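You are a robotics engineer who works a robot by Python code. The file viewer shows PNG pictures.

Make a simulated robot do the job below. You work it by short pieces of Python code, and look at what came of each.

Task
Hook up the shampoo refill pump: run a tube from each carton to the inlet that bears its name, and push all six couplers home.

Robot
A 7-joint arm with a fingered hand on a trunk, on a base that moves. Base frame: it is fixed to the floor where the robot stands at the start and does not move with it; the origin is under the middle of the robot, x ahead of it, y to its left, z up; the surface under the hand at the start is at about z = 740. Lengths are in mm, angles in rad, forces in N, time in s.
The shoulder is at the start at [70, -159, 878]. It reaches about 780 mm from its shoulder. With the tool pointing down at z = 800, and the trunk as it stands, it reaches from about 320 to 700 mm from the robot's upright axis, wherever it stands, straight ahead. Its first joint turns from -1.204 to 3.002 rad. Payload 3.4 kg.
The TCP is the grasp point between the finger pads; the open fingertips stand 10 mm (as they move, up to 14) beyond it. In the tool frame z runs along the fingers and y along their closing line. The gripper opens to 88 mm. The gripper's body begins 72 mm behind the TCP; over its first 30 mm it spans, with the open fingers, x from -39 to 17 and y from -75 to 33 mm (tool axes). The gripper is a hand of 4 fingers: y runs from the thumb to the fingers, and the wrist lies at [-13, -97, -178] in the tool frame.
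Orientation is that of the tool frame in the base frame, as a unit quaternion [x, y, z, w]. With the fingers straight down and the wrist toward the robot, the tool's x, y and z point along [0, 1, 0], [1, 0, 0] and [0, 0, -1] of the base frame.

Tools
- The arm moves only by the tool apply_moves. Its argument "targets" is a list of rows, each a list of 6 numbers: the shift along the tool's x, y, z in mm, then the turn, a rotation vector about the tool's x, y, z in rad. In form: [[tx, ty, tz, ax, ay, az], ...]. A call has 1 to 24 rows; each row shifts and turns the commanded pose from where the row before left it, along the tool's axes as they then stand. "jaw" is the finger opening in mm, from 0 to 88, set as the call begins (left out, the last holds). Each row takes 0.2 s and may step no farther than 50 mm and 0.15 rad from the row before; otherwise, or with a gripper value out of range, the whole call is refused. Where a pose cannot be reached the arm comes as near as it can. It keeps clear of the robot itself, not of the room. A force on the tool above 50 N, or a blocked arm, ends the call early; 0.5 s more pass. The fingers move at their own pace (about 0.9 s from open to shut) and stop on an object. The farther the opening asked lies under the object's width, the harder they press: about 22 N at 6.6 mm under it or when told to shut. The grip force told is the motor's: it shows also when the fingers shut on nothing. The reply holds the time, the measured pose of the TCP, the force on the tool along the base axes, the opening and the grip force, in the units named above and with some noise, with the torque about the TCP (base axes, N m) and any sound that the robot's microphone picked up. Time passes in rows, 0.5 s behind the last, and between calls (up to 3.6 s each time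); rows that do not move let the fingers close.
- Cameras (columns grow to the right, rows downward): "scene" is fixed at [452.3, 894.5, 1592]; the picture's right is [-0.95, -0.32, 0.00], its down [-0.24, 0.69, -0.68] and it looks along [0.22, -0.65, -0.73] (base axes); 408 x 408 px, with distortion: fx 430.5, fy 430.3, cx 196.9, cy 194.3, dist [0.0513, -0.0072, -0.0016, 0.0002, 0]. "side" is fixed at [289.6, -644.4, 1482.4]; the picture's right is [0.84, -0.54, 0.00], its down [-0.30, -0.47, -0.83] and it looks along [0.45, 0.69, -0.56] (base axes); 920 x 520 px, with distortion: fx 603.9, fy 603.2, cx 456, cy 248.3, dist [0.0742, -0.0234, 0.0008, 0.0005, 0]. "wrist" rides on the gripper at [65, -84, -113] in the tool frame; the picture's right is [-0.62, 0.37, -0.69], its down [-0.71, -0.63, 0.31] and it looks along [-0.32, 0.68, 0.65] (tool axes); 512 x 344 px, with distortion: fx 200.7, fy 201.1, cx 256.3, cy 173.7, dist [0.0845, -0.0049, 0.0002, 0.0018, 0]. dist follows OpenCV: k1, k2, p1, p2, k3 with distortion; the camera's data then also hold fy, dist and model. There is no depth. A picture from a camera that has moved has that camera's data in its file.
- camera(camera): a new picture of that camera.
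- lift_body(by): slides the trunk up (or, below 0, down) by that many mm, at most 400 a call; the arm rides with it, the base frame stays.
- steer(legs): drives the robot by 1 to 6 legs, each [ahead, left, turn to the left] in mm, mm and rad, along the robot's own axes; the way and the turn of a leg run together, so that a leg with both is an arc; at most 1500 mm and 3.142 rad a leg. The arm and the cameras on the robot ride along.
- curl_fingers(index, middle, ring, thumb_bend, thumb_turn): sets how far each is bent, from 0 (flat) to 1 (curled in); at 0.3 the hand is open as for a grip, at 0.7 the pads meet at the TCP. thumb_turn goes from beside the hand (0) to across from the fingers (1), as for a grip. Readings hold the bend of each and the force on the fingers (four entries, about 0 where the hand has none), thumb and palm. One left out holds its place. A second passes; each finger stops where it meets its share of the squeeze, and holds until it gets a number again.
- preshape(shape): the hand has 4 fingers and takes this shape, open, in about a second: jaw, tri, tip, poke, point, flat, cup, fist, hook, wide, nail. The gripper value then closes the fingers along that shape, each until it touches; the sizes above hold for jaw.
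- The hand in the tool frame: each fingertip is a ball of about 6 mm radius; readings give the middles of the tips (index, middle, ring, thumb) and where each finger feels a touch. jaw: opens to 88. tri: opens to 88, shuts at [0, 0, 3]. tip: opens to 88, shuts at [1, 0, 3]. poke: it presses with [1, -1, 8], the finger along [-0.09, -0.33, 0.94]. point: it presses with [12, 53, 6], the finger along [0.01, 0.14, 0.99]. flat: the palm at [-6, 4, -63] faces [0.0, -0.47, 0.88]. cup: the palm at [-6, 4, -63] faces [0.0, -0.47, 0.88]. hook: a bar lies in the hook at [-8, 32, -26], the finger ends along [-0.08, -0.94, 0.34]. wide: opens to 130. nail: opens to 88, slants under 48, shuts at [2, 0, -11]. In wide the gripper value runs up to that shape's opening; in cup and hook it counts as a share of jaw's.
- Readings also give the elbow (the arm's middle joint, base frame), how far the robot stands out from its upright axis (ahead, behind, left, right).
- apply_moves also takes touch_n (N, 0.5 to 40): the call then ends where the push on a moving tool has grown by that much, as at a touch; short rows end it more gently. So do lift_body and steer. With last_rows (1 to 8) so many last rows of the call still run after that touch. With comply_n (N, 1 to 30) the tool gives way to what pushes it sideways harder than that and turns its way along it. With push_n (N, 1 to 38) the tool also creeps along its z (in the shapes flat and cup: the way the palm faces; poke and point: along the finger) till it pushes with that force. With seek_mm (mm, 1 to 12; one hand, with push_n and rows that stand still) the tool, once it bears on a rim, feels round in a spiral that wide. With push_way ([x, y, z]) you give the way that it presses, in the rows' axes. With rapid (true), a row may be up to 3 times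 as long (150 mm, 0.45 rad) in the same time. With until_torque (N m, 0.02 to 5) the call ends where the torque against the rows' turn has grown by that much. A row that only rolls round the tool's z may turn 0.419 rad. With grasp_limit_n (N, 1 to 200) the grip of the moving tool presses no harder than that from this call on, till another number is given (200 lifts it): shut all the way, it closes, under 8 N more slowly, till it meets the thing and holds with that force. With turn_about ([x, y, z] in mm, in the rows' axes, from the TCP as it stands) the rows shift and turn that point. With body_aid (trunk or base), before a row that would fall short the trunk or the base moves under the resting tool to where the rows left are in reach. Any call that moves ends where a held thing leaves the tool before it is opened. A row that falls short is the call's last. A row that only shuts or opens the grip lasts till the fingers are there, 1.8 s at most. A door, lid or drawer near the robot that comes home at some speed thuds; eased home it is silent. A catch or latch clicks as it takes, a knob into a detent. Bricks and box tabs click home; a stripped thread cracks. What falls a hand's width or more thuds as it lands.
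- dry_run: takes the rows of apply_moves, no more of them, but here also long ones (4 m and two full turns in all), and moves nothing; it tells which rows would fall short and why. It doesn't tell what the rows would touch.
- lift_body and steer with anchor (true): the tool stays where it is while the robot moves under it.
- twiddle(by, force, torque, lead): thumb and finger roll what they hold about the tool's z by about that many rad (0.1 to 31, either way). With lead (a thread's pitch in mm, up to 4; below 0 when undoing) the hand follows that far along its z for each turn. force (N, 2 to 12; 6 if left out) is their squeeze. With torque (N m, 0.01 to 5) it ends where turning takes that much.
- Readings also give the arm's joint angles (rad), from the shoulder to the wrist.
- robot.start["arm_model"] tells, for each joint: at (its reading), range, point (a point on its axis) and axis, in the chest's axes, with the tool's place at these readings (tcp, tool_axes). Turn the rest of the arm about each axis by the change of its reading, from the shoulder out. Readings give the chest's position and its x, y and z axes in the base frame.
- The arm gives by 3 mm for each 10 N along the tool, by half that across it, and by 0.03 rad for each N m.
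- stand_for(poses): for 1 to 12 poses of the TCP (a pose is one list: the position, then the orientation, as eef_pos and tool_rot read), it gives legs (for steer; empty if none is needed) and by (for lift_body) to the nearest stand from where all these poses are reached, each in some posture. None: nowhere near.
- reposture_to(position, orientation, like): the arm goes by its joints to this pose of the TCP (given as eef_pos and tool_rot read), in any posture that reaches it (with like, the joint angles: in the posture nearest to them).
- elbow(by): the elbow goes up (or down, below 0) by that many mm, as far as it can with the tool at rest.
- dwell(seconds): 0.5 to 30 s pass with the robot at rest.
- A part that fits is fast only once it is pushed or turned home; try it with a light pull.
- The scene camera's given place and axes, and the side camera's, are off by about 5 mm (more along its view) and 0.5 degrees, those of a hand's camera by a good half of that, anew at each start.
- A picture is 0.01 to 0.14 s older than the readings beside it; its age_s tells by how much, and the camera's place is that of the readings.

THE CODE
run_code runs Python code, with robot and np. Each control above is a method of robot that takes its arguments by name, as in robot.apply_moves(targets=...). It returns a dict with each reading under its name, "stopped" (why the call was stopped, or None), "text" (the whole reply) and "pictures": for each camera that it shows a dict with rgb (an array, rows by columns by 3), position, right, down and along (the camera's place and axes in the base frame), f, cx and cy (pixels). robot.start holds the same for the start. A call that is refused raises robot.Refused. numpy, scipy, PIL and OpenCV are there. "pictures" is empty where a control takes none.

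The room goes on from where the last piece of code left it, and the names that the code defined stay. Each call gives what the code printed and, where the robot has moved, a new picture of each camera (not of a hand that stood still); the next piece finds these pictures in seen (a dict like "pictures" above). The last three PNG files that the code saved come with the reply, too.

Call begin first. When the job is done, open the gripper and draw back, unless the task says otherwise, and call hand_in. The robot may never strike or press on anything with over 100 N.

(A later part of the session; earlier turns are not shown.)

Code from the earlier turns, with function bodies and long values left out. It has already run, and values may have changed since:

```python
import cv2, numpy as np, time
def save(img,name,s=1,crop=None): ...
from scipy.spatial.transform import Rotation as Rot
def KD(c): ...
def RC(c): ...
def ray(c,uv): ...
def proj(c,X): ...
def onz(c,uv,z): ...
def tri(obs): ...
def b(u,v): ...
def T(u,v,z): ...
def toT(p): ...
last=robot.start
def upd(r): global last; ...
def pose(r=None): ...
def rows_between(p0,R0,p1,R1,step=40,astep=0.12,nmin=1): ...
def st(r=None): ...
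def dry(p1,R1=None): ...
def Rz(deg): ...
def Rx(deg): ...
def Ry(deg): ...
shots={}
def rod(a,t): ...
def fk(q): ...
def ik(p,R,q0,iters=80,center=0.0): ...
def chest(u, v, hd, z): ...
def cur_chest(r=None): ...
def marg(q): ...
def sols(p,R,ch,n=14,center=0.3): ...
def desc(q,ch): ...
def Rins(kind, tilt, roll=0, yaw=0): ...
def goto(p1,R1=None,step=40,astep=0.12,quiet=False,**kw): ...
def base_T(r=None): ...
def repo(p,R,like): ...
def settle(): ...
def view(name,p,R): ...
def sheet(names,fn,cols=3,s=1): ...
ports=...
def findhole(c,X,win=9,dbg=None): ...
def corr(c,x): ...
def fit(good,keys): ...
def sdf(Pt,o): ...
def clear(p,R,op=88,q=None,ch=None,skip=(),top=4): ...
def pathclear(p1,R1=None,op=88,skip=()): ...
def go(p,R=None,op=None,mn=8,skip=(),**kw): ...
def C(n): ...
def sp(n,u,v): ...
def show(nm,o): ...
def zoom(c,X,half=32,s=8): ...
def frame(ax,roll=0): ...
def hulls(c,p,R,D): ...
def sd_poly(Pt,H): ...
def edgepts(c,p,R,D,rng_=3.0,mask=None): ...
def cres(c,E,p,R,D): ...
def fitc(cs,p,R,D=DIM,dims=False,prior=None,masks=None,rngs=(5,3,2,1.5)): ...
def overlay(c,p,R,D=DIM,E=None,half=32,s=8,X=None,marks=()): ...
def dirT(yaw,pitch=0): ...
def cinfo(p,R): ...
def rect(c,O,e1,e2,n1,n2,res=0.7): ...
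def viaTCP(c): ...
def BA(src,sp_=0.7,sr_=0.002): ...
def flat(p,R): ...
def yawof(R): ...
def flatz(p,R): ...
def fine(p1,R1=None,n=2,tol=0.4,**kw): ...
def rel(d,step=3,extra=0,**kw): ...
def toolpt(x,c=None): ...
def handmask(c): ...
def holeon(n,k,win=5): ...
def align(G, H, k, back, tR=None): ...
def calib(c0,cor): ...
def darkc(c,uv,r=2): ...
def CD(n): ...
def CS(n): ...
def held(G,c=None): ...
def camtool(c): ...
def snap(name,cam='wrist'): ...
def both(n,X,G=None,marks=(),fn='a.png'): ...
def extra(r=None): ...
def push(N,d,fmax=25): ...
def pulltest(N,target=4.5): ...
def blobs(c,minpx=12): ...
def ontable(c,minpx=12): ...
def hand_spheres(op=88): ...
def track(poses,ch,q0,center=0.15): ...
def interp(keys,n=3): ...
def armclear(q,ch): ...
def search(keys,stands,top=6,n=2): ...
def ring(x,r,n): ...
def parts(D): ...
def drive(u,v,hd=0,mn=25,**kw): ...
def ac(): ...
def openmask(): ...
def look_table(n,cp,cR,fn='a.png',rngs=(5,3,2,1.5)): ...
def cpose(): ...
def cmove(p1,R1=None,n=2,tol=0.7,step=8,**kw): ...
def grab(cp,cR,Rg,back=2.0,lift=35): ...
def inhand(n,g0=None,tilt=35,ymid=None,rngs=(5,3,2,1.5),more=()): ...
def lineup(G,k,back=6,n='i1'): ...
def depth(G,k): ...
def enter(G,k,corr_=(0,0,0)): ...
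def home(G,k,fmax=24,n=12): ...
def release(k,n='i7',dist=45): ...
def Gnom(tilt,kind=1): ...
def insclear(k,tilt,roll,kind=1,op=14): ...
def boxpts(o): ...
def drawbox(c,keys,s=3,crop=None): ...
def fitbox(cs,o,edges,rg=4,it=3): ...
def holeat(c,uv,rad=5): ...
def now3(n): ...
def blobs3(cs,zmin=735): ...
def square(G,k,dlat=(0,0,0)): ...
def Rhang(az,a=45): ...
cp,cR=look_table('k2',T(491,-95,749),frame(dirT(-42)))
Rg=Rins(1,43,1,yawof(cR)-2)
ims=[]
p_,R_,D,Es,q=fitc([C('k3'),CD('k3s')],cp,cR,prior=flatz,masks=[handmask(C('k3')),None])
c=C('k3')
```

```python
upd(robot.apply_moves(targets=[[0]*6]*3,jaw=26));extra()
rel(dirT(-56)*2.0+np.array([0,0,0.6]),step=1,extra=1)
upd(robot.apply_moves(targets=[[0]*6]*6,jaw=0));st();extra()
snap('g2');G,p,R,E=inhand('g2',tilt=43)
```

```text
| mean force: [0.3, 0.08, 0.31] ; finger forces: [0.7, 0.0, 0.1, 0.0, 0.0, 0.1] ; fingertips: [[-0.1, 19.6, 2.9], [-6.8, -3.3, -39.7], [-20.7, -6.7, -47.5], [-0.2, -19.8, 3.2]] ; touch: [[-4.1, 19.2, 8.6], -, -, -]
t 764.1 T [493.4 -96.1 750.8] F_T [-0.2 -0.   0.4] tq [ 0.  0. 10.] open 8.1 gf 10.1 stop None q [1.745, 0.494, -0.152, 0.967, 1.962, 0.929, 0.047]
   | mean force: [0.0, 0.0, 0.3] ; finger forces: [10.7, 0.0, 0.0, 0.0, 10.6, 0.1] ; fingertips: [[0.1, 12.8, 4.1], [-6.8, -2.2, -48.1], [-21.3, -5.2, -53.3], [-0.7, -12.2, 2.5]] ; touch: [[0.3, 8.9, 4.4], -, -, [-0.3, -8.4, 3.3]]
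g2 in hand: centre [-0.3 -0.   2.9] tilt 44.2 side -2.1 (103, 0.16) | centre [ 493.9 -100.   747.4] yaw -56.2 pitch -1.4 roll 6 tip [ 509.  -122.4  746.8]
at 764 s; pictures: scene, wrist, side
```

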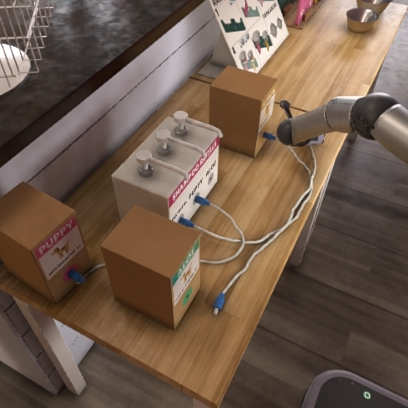

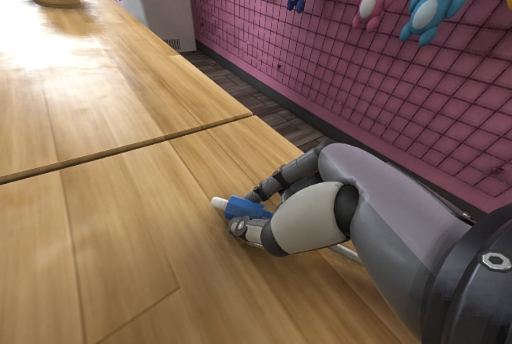

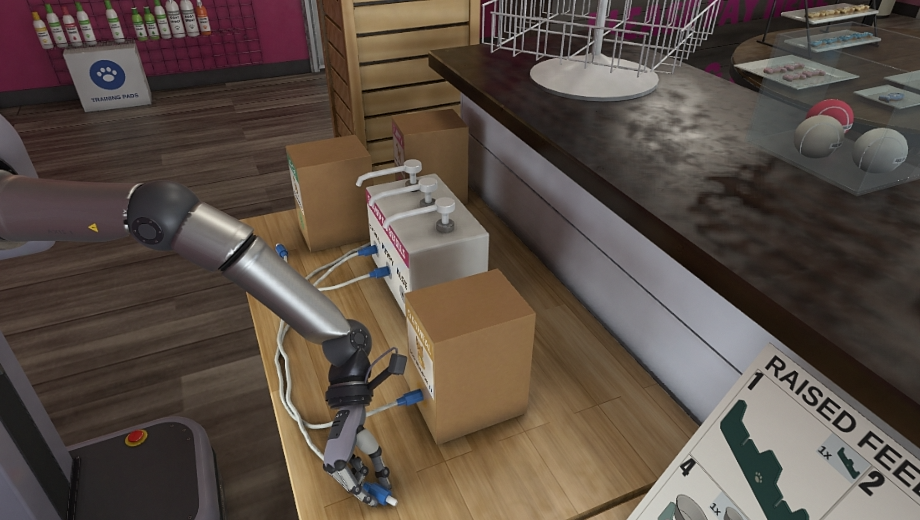

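```python
upd(robot.apply_moves(targets=[[0]*6]*4,jaw=36))
rel(T(0,0,26)-dirT(-56)*10,step=6)
upd(robot.preshape(shape='tip'));extra()
upd(robot.apply_moves(targets=[[0]*6]*4,jaw=36));extra()
cp,cR=look_table('k2',T(494,-100,749),frame(dirT(-56)))
Rg=Rins(1,42,0,yawof(cR)-1)
grab(cp+[0,0,1.5],cR,Rg,back=1.5,lift=0)
G,p,R,E=inhand('g2',tilt=43)
```

```text
| finger forces: [0.0, 0.0, 0.0, 0.1, 0.0, 0.0] ; fingertips: [[0.1, 49.1, 2.2], [-6.6, -4.1, -39.9], [-21.2, -6.4, -46.9], [0.0, -50.1, 1.2]]
   | mean force: [0.17, 0.11, 0.15] ; finger forces: [0.1, 0.1, 0.0, 0.0, 0.0, 0.1] ; fingertips: [[0.2, 24.6, 3.2], [-6.6, -4.1, -39.9], [-21.2, -6.4, -46.9], [-0.4, -25.5, 3.0]]
centre [ 493.  -100.3  748.9] yaw -56.0 pitch -0.0 roll 3 tip [ 508.1 -122.7  748.9] (101, 0.12)
reading minus camera-derived TCP [ 0.9  1.1 -0. ]
grasp clear [(4, 'table', 'thumb'), (6, 'oattube', 'palm'), (17, 'oat', 'cam')]
  cam TCP [491.1 -95.8 762.1] target [491.2 -97.5 761.7] F [-0.5  0.  -0.1]
  cam TCP [490.6 -95.5 751.8] target [491.2 -97.5 752.7] F [-0.2 -0.5  0.4]
   | finger forces: [0.1, 0.0, 0.1, 0.0, 0.1, 0.0] ; fingertips: [[0.2, 24.6, 3.2], [-6.6, -4.1, -39.9], [-21.2, -6.4, -46.9], [-0.4, -25.5, 3.0]]
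t 778.1 T [491.4 -95.2 753.5] F_T [ 0.8 -0.2  0.8] tq [26. 25.  0.] open 11.8 gf 21.8 stop None q [1.775, 0.497, -0.152, 1.009, 1.932, 0.922, 0.045]
   | mean force: [0.17, 0.06, -0.13] ; finger forces: [20.3, 0.0, 0.0, 0.1, 20.3, 0.1] ; fingertips: [[0.9, 10.0, 2.9], [-7.2, -3.2, -47.1], [-21.2, -5.7, -52.9], [-0.4, -15.0, 2.4]] ; touch: [[0.9, 6.9, 2.9], -, -, [-0.2, -10.3, 1.9]]
g2 in hand: centre [ 0.5 -1.5  6.9] tilt 42.4 side -2.1 (109, 0.21) | centre [494.7 -98.7 747. ] yaw -54.9 pitch -0.4 roll 5 tip [ 510.2 -120.8  746.8]
at 778 s; pictures: scene, wrist, side, a.png
```

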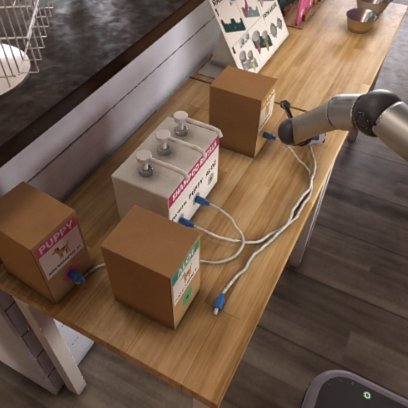

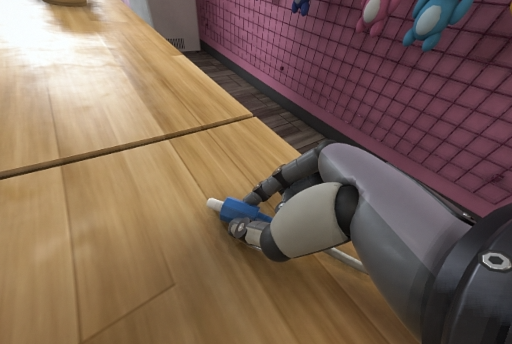

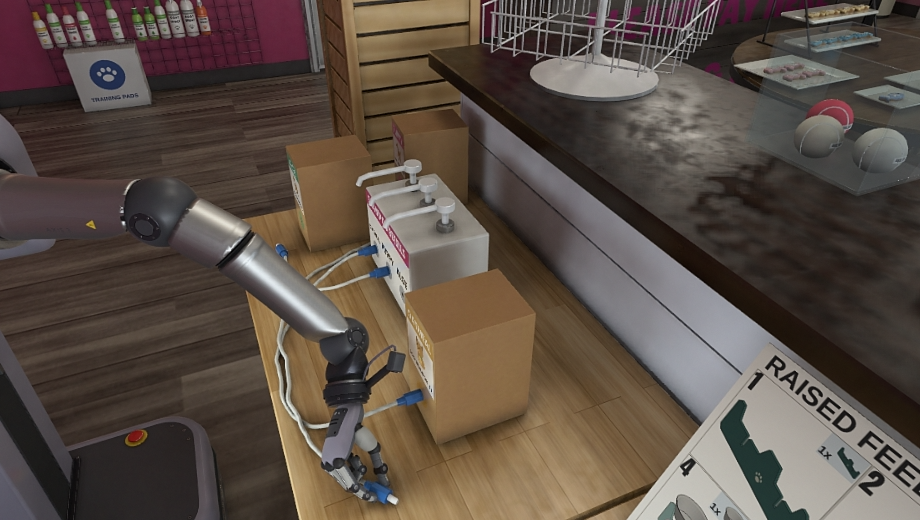

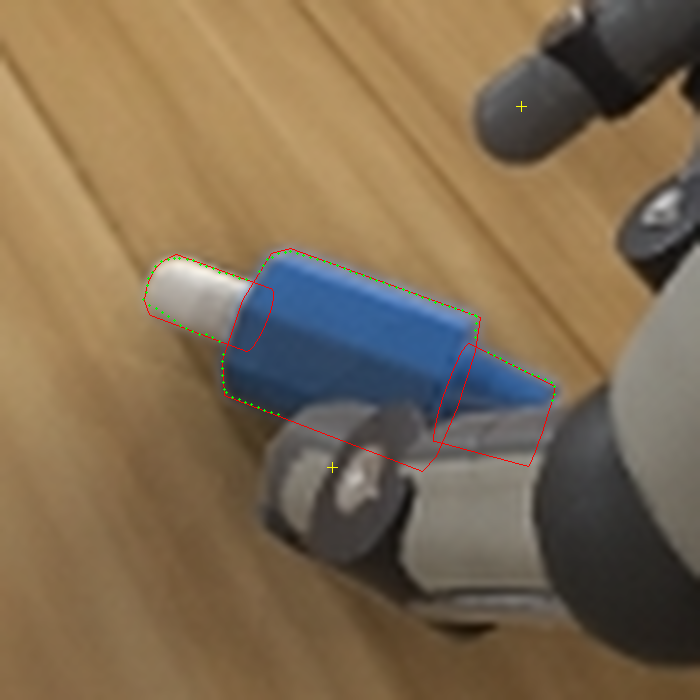

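```python
upd(robot.apply_moves(targets=[[0]*6]*3,jaw=26))
rel(np.array([0,0,-1.3])+dirT(-146)*1.0,step=0.7,extra=1);extra()
upd(robot.apply_moves(targets=[[0]*6]*6,jaw=0));st();extra()
snap('g2');G,p,R,E=inhand('g2',tilt=43)
```

```text
| finger forces: [0.0, 0.0, 0.0, 0.0, 0.0, 0.0] ; fingertips: [[0.1, 19.2, 3.7], [-6.5, -4.7, -39.2], [-20.3, -5.6, -46.9], [-0.2, -20.4, 1.8]]
t 782.4 T [489.4 -95.1 753. ] F_T [-0.3  0.8 -0.2] tq [18. 13.  0.] open 9.1 gf 22.1 stop None q [1.775, 0.499, -0.155, 1.012, 1.929, 0.918, 0.049]
   | mean force: [-0.06, 0.17, -0.08] ; finger forces: [21.3, 0.0, 0.0, 0.0, 21.2, 0.1] ; fingertips: [[1.3, 10.2, 2.7], [-6.8, -3.0, -47.0], [-21.4, -5.7, -52.1], [-0.4, -13.1, 2.7]] ; touch: [[0.6, 7.9, 2.7], -, -, [-0.3, -9.3, 2.1]]
g2 in hand: centre [ 1.6 -1.   7.6] tilt 43.3 side -0.9 (110, 0.17) | centre [ 493.1 -101.2  747.5] yaw -56.2 pitch -1.3 roll 6 tip [ 508.1 -123.6  746.9]
at 782 s; pictures: scene, wrist, side
```

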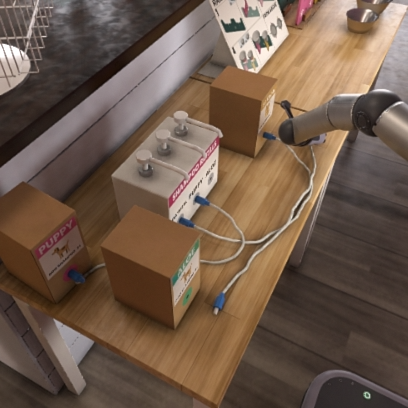

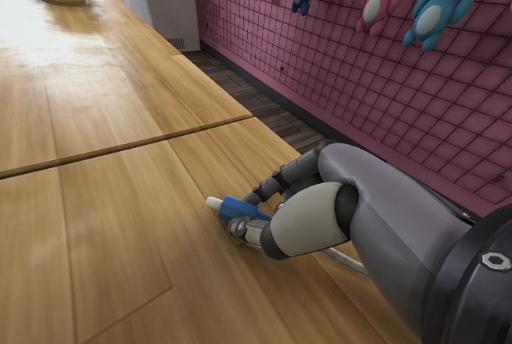

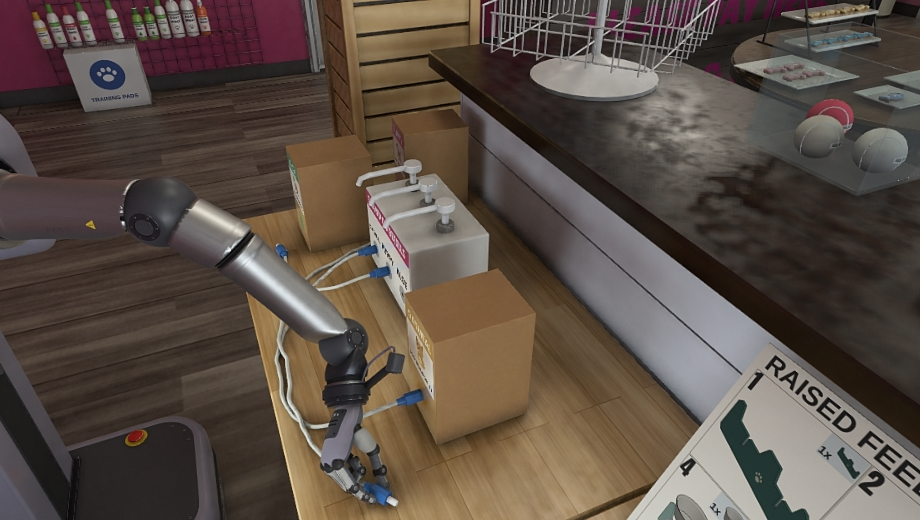

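```python
upd(robot.apply_moves(targets=[[0]*6]*3,jaw=26))
rel(np.array([0,0,-1.8])+dirT(-56)*1.2,step=1,extra=2);extra();print(toT(cpose()[0]))
upd(robot.apply_moves(targets=[[0]*6]*6,jaw=0));st();extra()
snap('g2');G,p,R,E=inhand('g2',tilt=43)
```

```text
| mean force: [-0.5, 0.01, -0.26] ; finger forces: [0.0, 0.1, 0.0, 0.0, 0.0, 0.0] ; fingertips: [[-0.3, 18.2, 3.2], [-7.5, -3.7, -40.6], [-20.6, -5.8, -46.9], [-0.3, -20.5, 1.8]]
[489.3 -97.5 750.2]
t 787.7 T [489.6 -96.9 751.7] F_T [-0.2 -0.3 -0.1] tq [0. 0. 0.] open 11.4 gf 22.1 stop None q [1.766, 0.503, -0.15, 1.002, 1.93, 0.916, 0.047]
   | mean force: [0.01, 0.16, 0.25] ; finger forces: [21.5, 0.1, 0.0, 0.1, 21.4, 0.0] ; fingertips: [[1.4, 10.7, 3.0], [-6.0, -3.8, -48.3], [-21.2, -3.8, -54.9], [-0.5, -11.2, 1.9]] ; touch: [[1.1, 8.5, 3.3], -, -, [-0.6, -9.2, 1.6]]
g2 in hand: centre [ 2.4 -0.4  5.5] tilt 42.7 side -3.6 (113, 0.15) | centre [ 492.6 -101.8  747.8] yaw -53.4 pitch -0.7 roll 2 tip [ 508.7 -123.5  747.5]
at 788 s; pictures: scene, wrist, side
```

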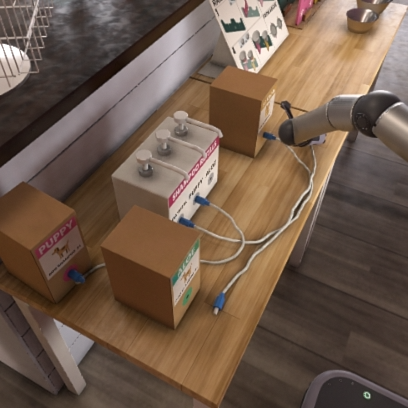

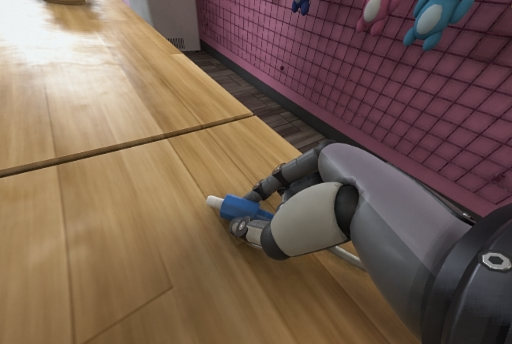

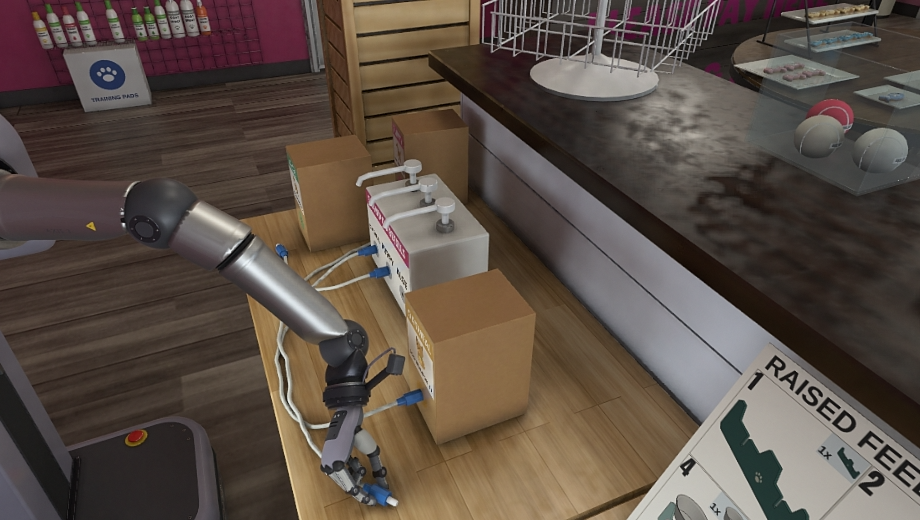

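```python
rel([0,0,40],step=8)
go(T(495,-60,825),Rins(1,43,0,-35),step=10)
go(T(520,40,828),Rins(1,43,-3,-15),step=12);ac()
w,d,s=now3('m0');G,p,R,E=inhand('m0',G);blobs3([d,s])
```

```text
t 790.9 T [494.9 -58.5 825.1] F_T [-0.9  0.6  0.1] tq [30.  5.  0.] open 11.5 gf 22.4 stop None q [2.143, 0.314, -0.433, 1.564, 1.531, 0.56, 0.312]
t 793.1 T [519.5  40.8 826.5] F_T [-0.2  0.1  0. ] tq [-10.  -2.   0.] open 11.5 gf 21.6 stop None q [2.222, 0.143, -0.37, 1.838, 1.0, 0.578, 0.705]
   clear [(29, 'oatcpl', 'fing'), (38, 'oattube', 'fing'), (60, 'oat', 'thumb'), (77, 'table', 'thumb')] elbow [ 307.3  273.1 1200.5]
m0 in hand: centre [ 4.1 -0.9  4.2] tilt 37.3 side -0.2 (111, 0.09) | centre [524.8  38.4 825.8] yaw -14.3 pitch 5.4 roll 3 tip [550.9  31.7 828.3]
  3D blob [483.9 534.8 750.9] [1.1 1.1] [283.9 247.6] [213.3 303. ]
  3D blob [616.1 345.5 826. ] [0.7 0.7] [367.9 250.3] [201.  200.3]
  3D blob [629.3 395.9 790.9] [0.2 0.2] [367.9 250.3] [185.8 221.9]
  3D blob [629.6 317.1 790. ] [0.5 0.5] [380.1 272.1] [201.  200.3]
  3D blob [644.2 368.4 751.2] [1.5 1.5] [380.1 272.1] [185.8 221.9]
  3D blob [575.    2.6 788.2] [0.3 0.3] [410.2 397.8] [268.9 135.9]
at 794 s; pictures: scene, wrist, side
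```

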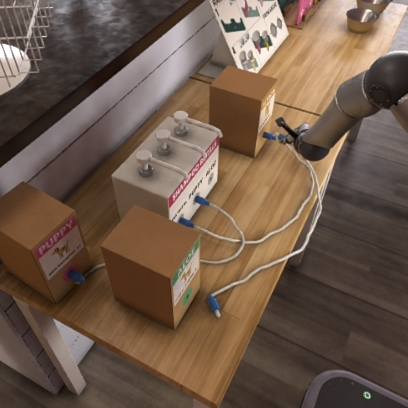

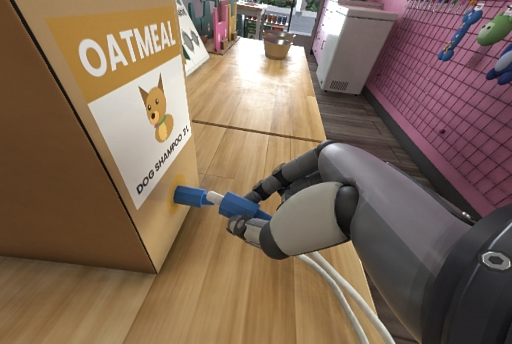

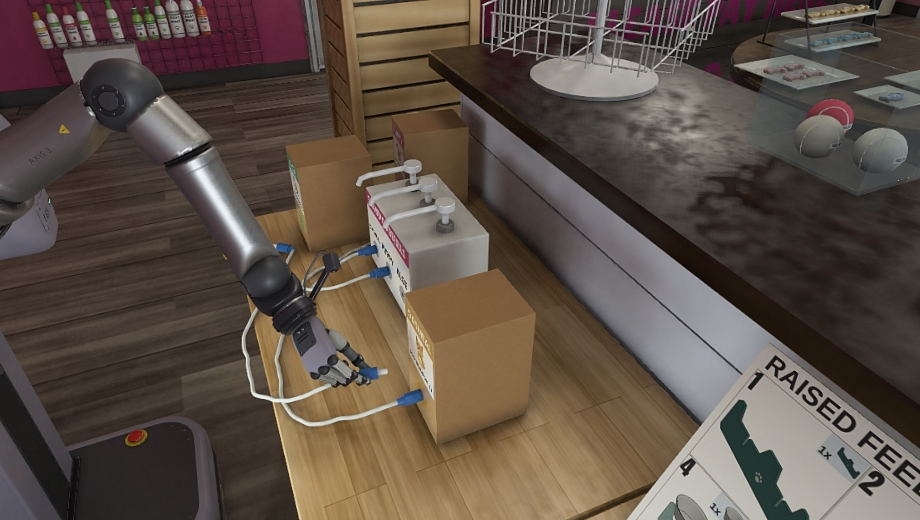

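```python
go(T(545,110,815),Rins(1,42,-8,-5),step=14)
go(T(578,200,797),Rins(1,41,-17,0),step=14)
go(T(580,236,792),Rins(1,41,-18,0),step=10);ac()
w,d,s=now3('i0');G,p,R,E=inhand('i0',G);blobs3([d,s])
X=holeon('i0','i_aloe');print('hole',toT(X),toT(ports['i_aloe']))
save(np.hstack([overlay(w,p,R,E=E,half=60,s=6,X=ports['i_aloe']-dirT(0)*35,marks=[ports['i_aloe'],X])]),'a.png')
```

```text
t 795.2 T [543.5 109.3 815.2] F_T [ 0.6 -0.2  0.1] tq [ -7. -21. -10.] open 11.4 gf 22.2 stop None q [2.175, 0.024, -0.26, 1.873, 0.949, 0.691, 0.724]
t 798.1 T [580.9 199.9 798.1] F_T [ 0.9 -0.2 -0.7] tq [0. 0. 0.] open 11.3 gf 21.9 stop None q [2.049, -0.171, -0.113, 1.737, 1.215, 0.869, 0.51]
t 799.6 T [577.9 236.1 790.1] F_T [-0.2 -0.6  0.3] tq [-21.   7.  20.] open 11.4 gf 21.9 stop None q [2.028, -0.171, 0.0, 1.707, 1.279, 0.986, 0.442]
   clear [(38, 'table', 'thumb'), (55, 'spout', 'cam'), (58, 'pump', 'thumb'), (111, 'aloe', 'forearm')] elbow [ 333.3  369.  1150. ]
i0 in hand: centre [ 3.6 -0.8  4.5] tilt 36.5 side -2.3 (110, 0.11) | centre [584.7 234.  789.8] yaw 3.4 pitch 3.5 roll -13 tip [611.6 235.6 791.4]
  3D blob [615.  345.1 825.9] [1.4 1.4] [367.7 250.3] [201.7 200.5]
  3D blob [628.6 395.3 791.1] [0. 0.] [367.7 250.3] [186.2 221.8]
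  3D blob [627.8 317.1 790.3] [0.3 0.3] [379.2 272.2] [201.7 200.5]
  3D blob [642.8 368.2 751.8] [1.9 1.9] [379.2 272.2] [186.2 221.8]
  3D blob [587.5 233.7 792.3] [3.4 3.4] [373.7 301.3] [232. 185.]
  3D blob [541.5 118.  885.1] [0.5 0.5] [360.6 307.7] [268.9 135.9]
  3D blob [575.    2.6 788.2] [0.3 0.3] [410.2 397.8] [268.9 135.9]
hole [646.2 236.8 789.3] [646.2 237.2 789.5]
at 800 s; pictures: scene, wrist, side, a.png
```

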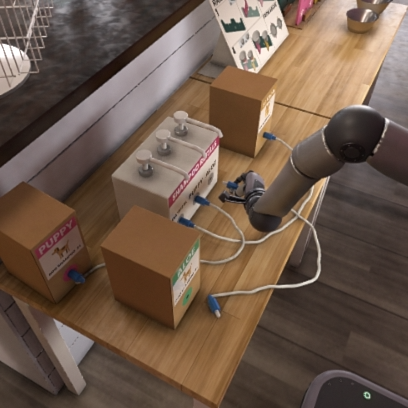

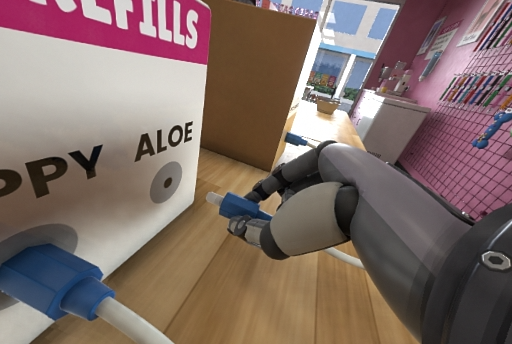

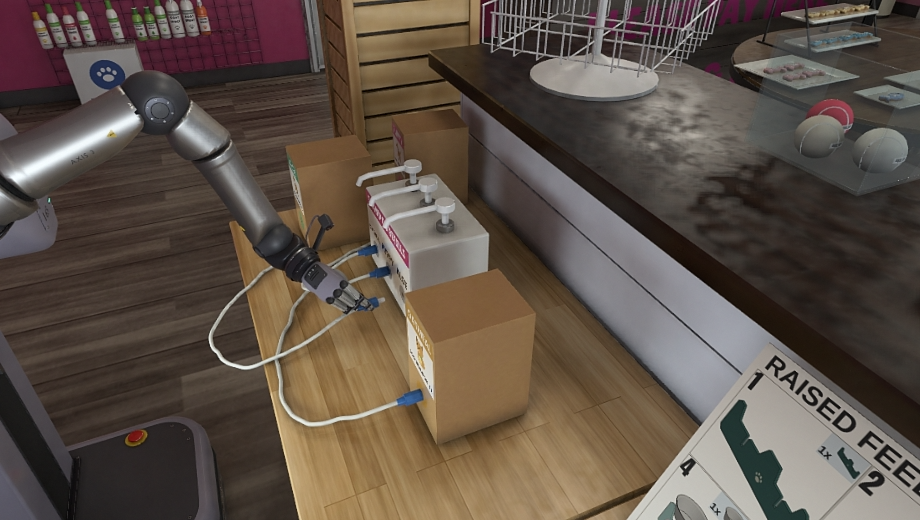

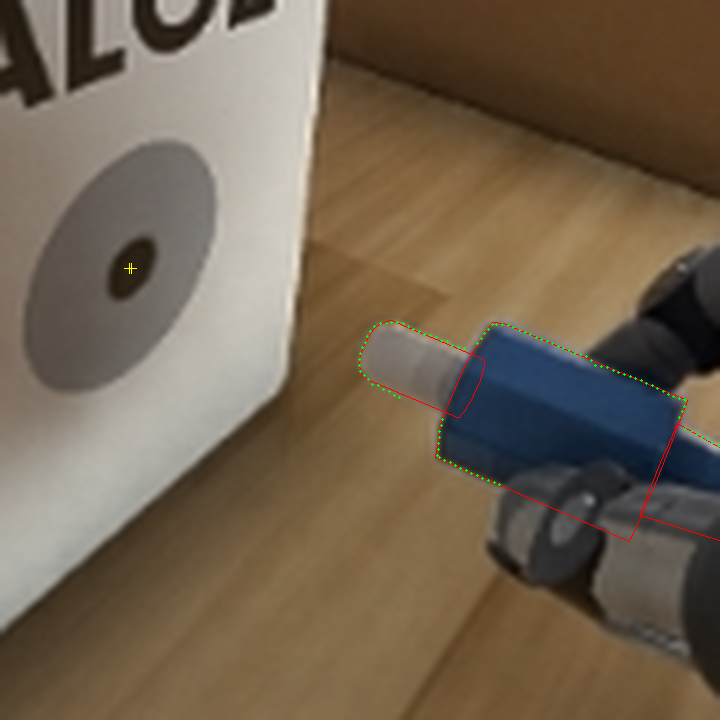

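```python
ports['i_aloe']=T(646.2,237.0,789.4)
lineup(G,'i_aloe')
```

```text
clear at home [(5, 'pump', 'cam'), (20, 'spout', 'cam'), (38, 'table', 'thumb'), (76, 'knobs', 'cam')]
  cam TCP [606.3 238.2 792.9] target [607.6 236.9 790.9] F [-0.4  0.1 -0.5]
centre [611.9 238.3 791.4] yaw 0.1 pitch 0.2 roll -13 tip [638.9 238.3 791.5]
   clear [(25, 'spout', 'cam'), (27, 'pump', 'cam'), (40, 'table', 'thumb'), (86, 'aloe', 'forearm')] elbow [ 336.9  359.3 1135.9]
at 803 s; pictures: scene, wrist, side, a.png
```

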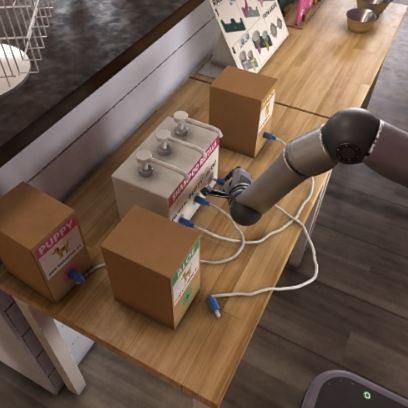

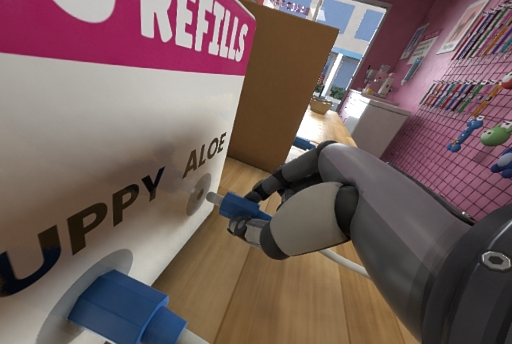

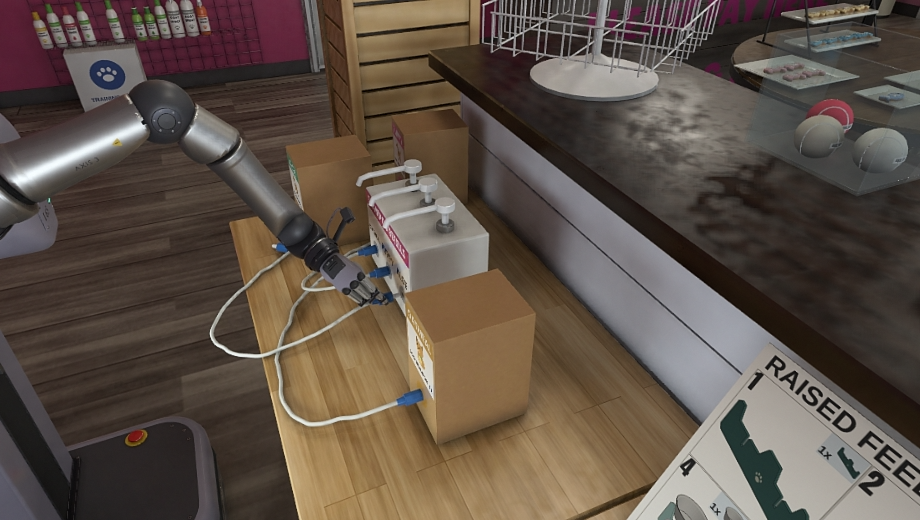

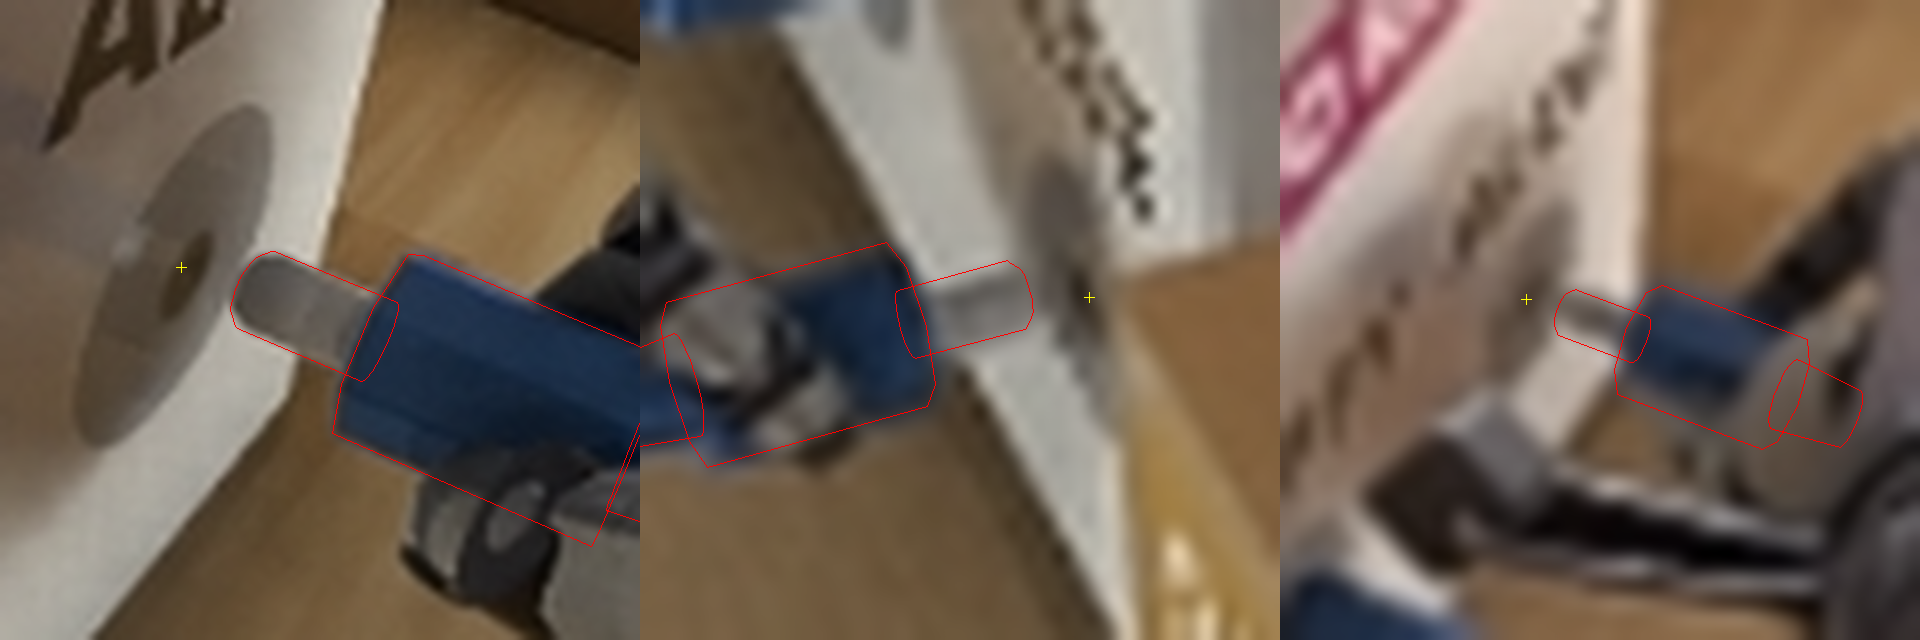

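```python
print(depth(G,'i_aloe'),depth(G,'i_aloe'))
enter(G,'i_aloe',(0,-0.8,-1.8))
both('i2',ports['i_aloe']-dirT(0)*12,G,marks=[ports['i_aloe']])
```

```text
(np.float64(-7.321939926120122), array([-0. ,  1.3,  2.1])) (np.float64(-7.321939926120122), array([-0. ,  1.3,  2.1]))
t 805.7 T [617.1 237.9 790.7] F_T [-2.   0.8  0. ] tq [-12. -53. -10.] open 11.4 gf 22.0 stop None q [1.955, -0.131, 0.037, 1.457, 1.45, 0.998, 0.145]
depth 2.420534089917995 [ 0.  -1.  -0.7]
at 806 s; pictures: scene, wrist, side, a.png
```

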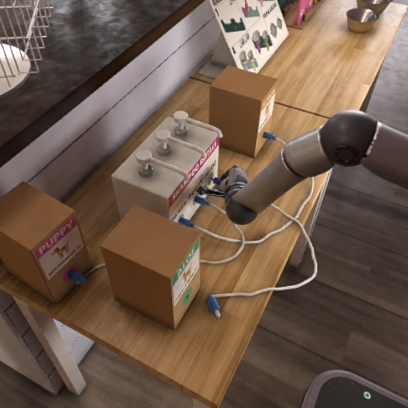

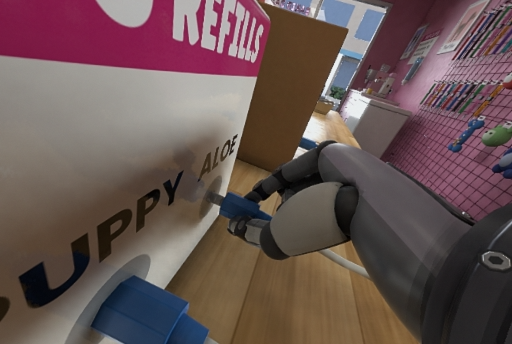

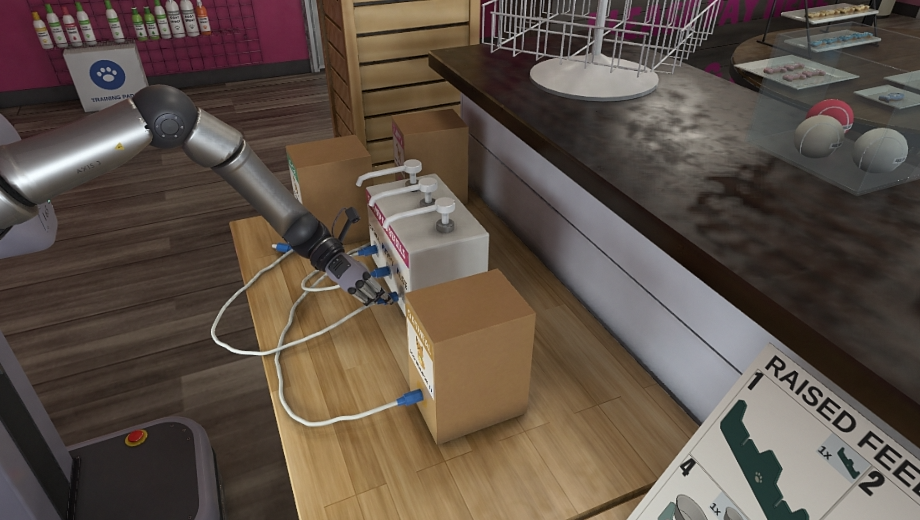

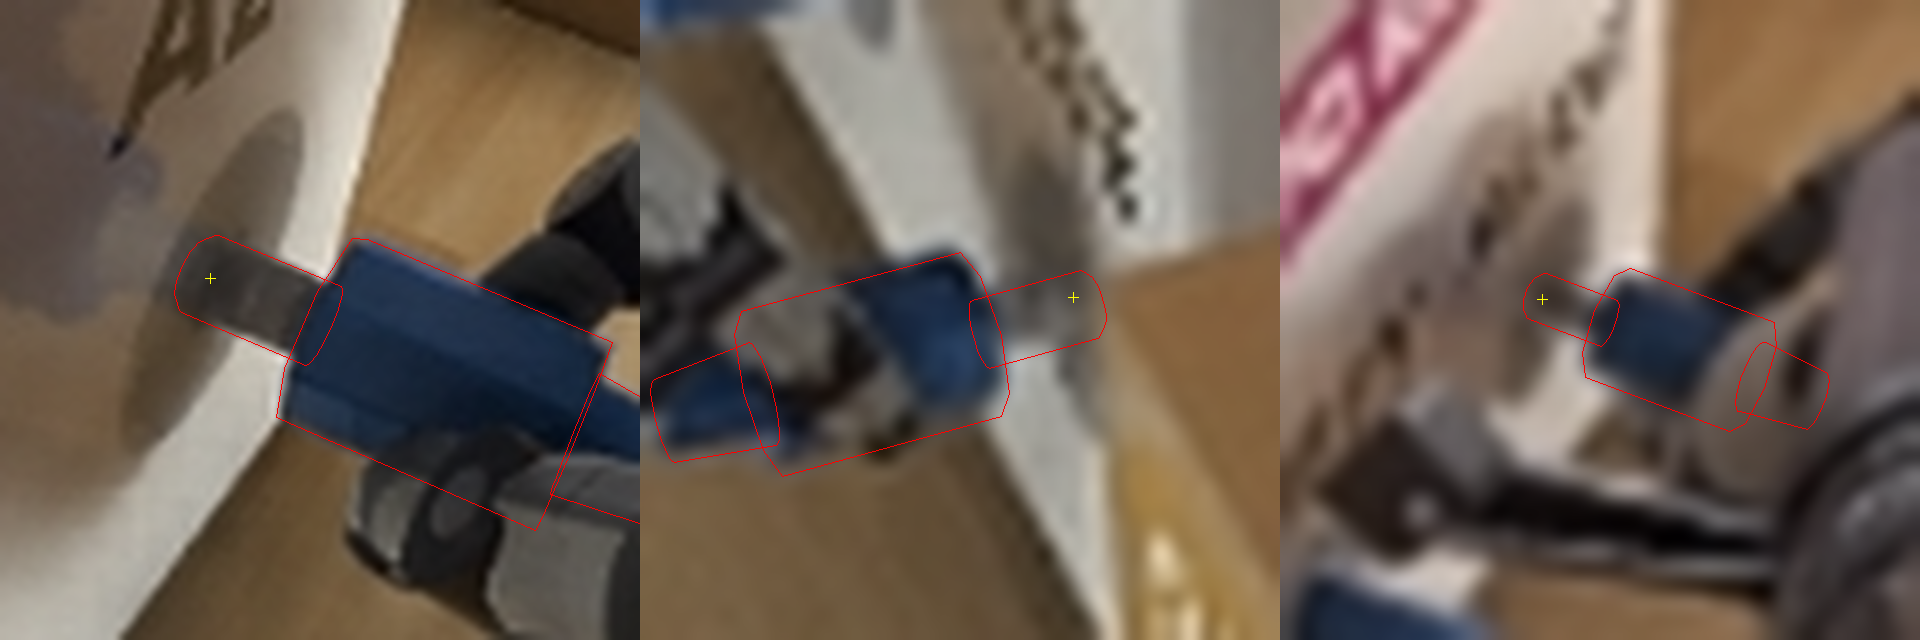

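```python
N=dirT(0)
push(N+T(0,0.2,0.1),2,8);push(N,2,8);print(depth(G,'i_aloe'))
upd(robot.apply_moves(targets=[[0,0,0,0,0.0175,0]]*4+[[0]*6]*2,turn_about=[0.4,0,2.5],touch_n=6));st();ac()
Ry=Rot.from_rotvec([0,-0.07,0]).as_matrix();piv=np.array([0.4,0,2.5])
G=(piv+Ry@(G[0]-piv),Ry@G[1]);print(depth(G,'i_aloe'))
snd=home(G,'i_aloe',fmax=21,n=10);ac()
both('i3',ports['i_aloe']-dirT(0)*12,G,marks=[ports['i_aloe']])
```

```text
T [618.5 238.  788.4] F [-4.2  0.8 -0.5] tq [-15. -33.  50.] op 11.3 ff 21.1 21.9 tip [-0.3, 10.6, 2.9] [0.6, -12.7, 1.9] [] 
T [620.  239.2 789.5] F [-3.2  0.8 -0.1] tq [  3. -20.  40.] op 11.3 ff 21.1 21.8 tip [-0.3, 10.6, 2.9] [0.6, -12.7, 1.9] [] 
(np.float64(6.6028366286444), array([-0. ,  1.3, -1.3]))
t 809.5 T [619.9 239.2 789.7] F_T [-3.3  0.3 -0.7] tq [28. 15. 20.] open 11.3 gf 21.6 stop None q [1.937, -0.148, 0.014, 1.464, 1.388, 0.997, 0.253]
   clear [(16, 'pump', 'thumb'), (27, 'spout', 'cam'), (37, 'table', 'thumb'), (85, 'aloe', 'forearm')] elbow [ 339.4  362.3 1129.3]
Traceback (most recent call last):
  File "code137", line 5, in <module>
    G=(piv+Ry@(G[0]-piv),Ry@G[1]);print(depth(G,'i_aloe'))
                                        ~~~~~^^^^^^^^^^^^
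  File "code41", line 3, in depth
    p,R=cpose();tip=p+R@(G[0]+G[1][:,0]*LT);N=dirT(pyaw[k]);d=tip-ports[k];return d@N,toT(d-N*(d@N))
                                              ~~~~^^^^^^^^^
  File "code21", line 70, in dirT
    def dirT(yaw,pitch=0): return RT@Rz(yaw)@Ry(-pitch)@np.array([1.,0,0])
                                             ~~^^^^^^^^
TypeError: 'numpy.ndarray' object is not callable
at 810 s; pictures: scene, wrist, side
```

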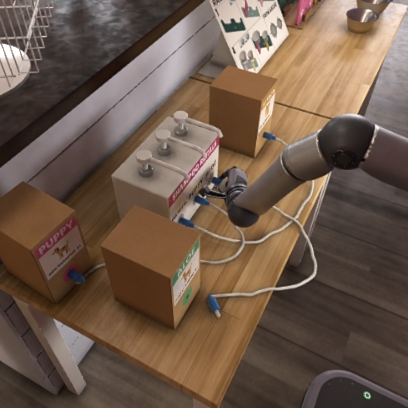

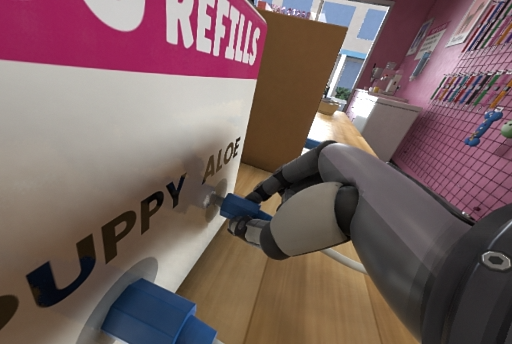

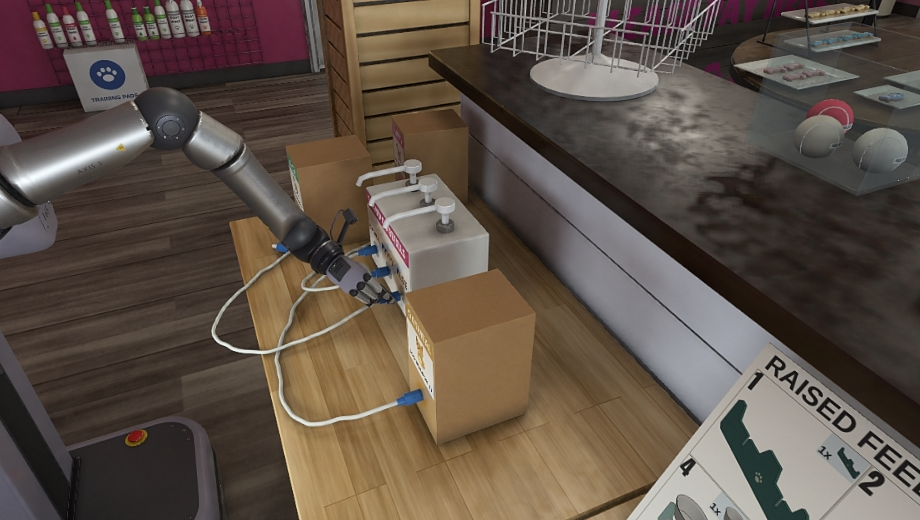

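```python
def Ry(a): return Rot.from_euler('y',a,degrees=True).as_matrix()
print(Rz(30).round(2),toT(dirT(0,30)*100));print(depth(G,'i_aloe'))
snd=home(G,'i_aloe',fmax=21,n=10);ac()
both('i3',ports['i_aloe']-dirT(0)*12,G,marks=[ports['i_aloe']])
```

```text
[[ 0.9 -0.5  0. ]
 [ 0.5  0.9  0. ]
 [ 0.   0.   1. ]] [86.6  0.  50. ]
(np.float64(7.576661173201), array([ 0. ,  0.4, -0.7]))
T [620.4 238.9 789.5] F [-5.2  0.4 -0.9] tq [ 15.  33. -10.] op 11.3 ff 21.2 22.0 tip [-0.3, 10.6, 2.9] [-0.1, -13.2, 1.9] [] 
      depth 7.9 [ 0.  -0.8 -1.3]
T [621.5 238.4 788.6] F [-7.1  0.7 -0.3] tq [11. -8.  0.] op 11.3 ff 21.6 21.9 tip [-0.3, 10.6, 2.9] [-1.0, -12.1, 2.0] [] 
      depth 8.9 [ 0.   0.9 -1.6]
T [623.1 237.2 790.4] F [-9.4  0.6  0.3] tq [ 13. -18.  10.] op 11.3 ff 22.2 22.1 tip [-0.3, 10.6, 2.9] [-0.6, -12.0, 1.8] [] 
      depth 10.2 [-0.   0.1 -0.4]
T [625.  237.3 791.2] F [-11.5  -0.   -0.2] tq [-33.  15.  20.] op 11.3 ff 21.9 22.2 tip [-0.3, 10.6, 2.9] [-0.6, -12.0, 1.8] [] 
      depth 11.6 [ 0.  -0.2 -1.3]
T [626.8 238.4 790.9] F [-13.2   0.1  -0.3] tq [ -2.  10. -20.] op 11.3 ff 21.7 22.3 tip [-0.3, 10.6, 2.9] [-0.6, -12.0, 1.8] [] 
      depth 10.8 [-0.  -0.3  0.1]
T [628.2 238.7 791.1] F [-11.2   0.2  -0.4] tq [ -2.  10. -10.] op 11.4 ff 21.7 21.6 tip [-0.3, 10.6, 2.9] [0.3, -12.2, 2.0] ['heard: snap'] 
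      depth 15.1 [ 0.   0.9 -0.4]
   clear [(8, 'pump', 'thumb'), (23, 'spout', 'cam'), (39, 'table', 'thumb'), (84, 'aloe', 'forearm')] elbow [ 345.7  359.9 1119.8]
at 817 s; pictures: scene, wrist, side, a.png
```

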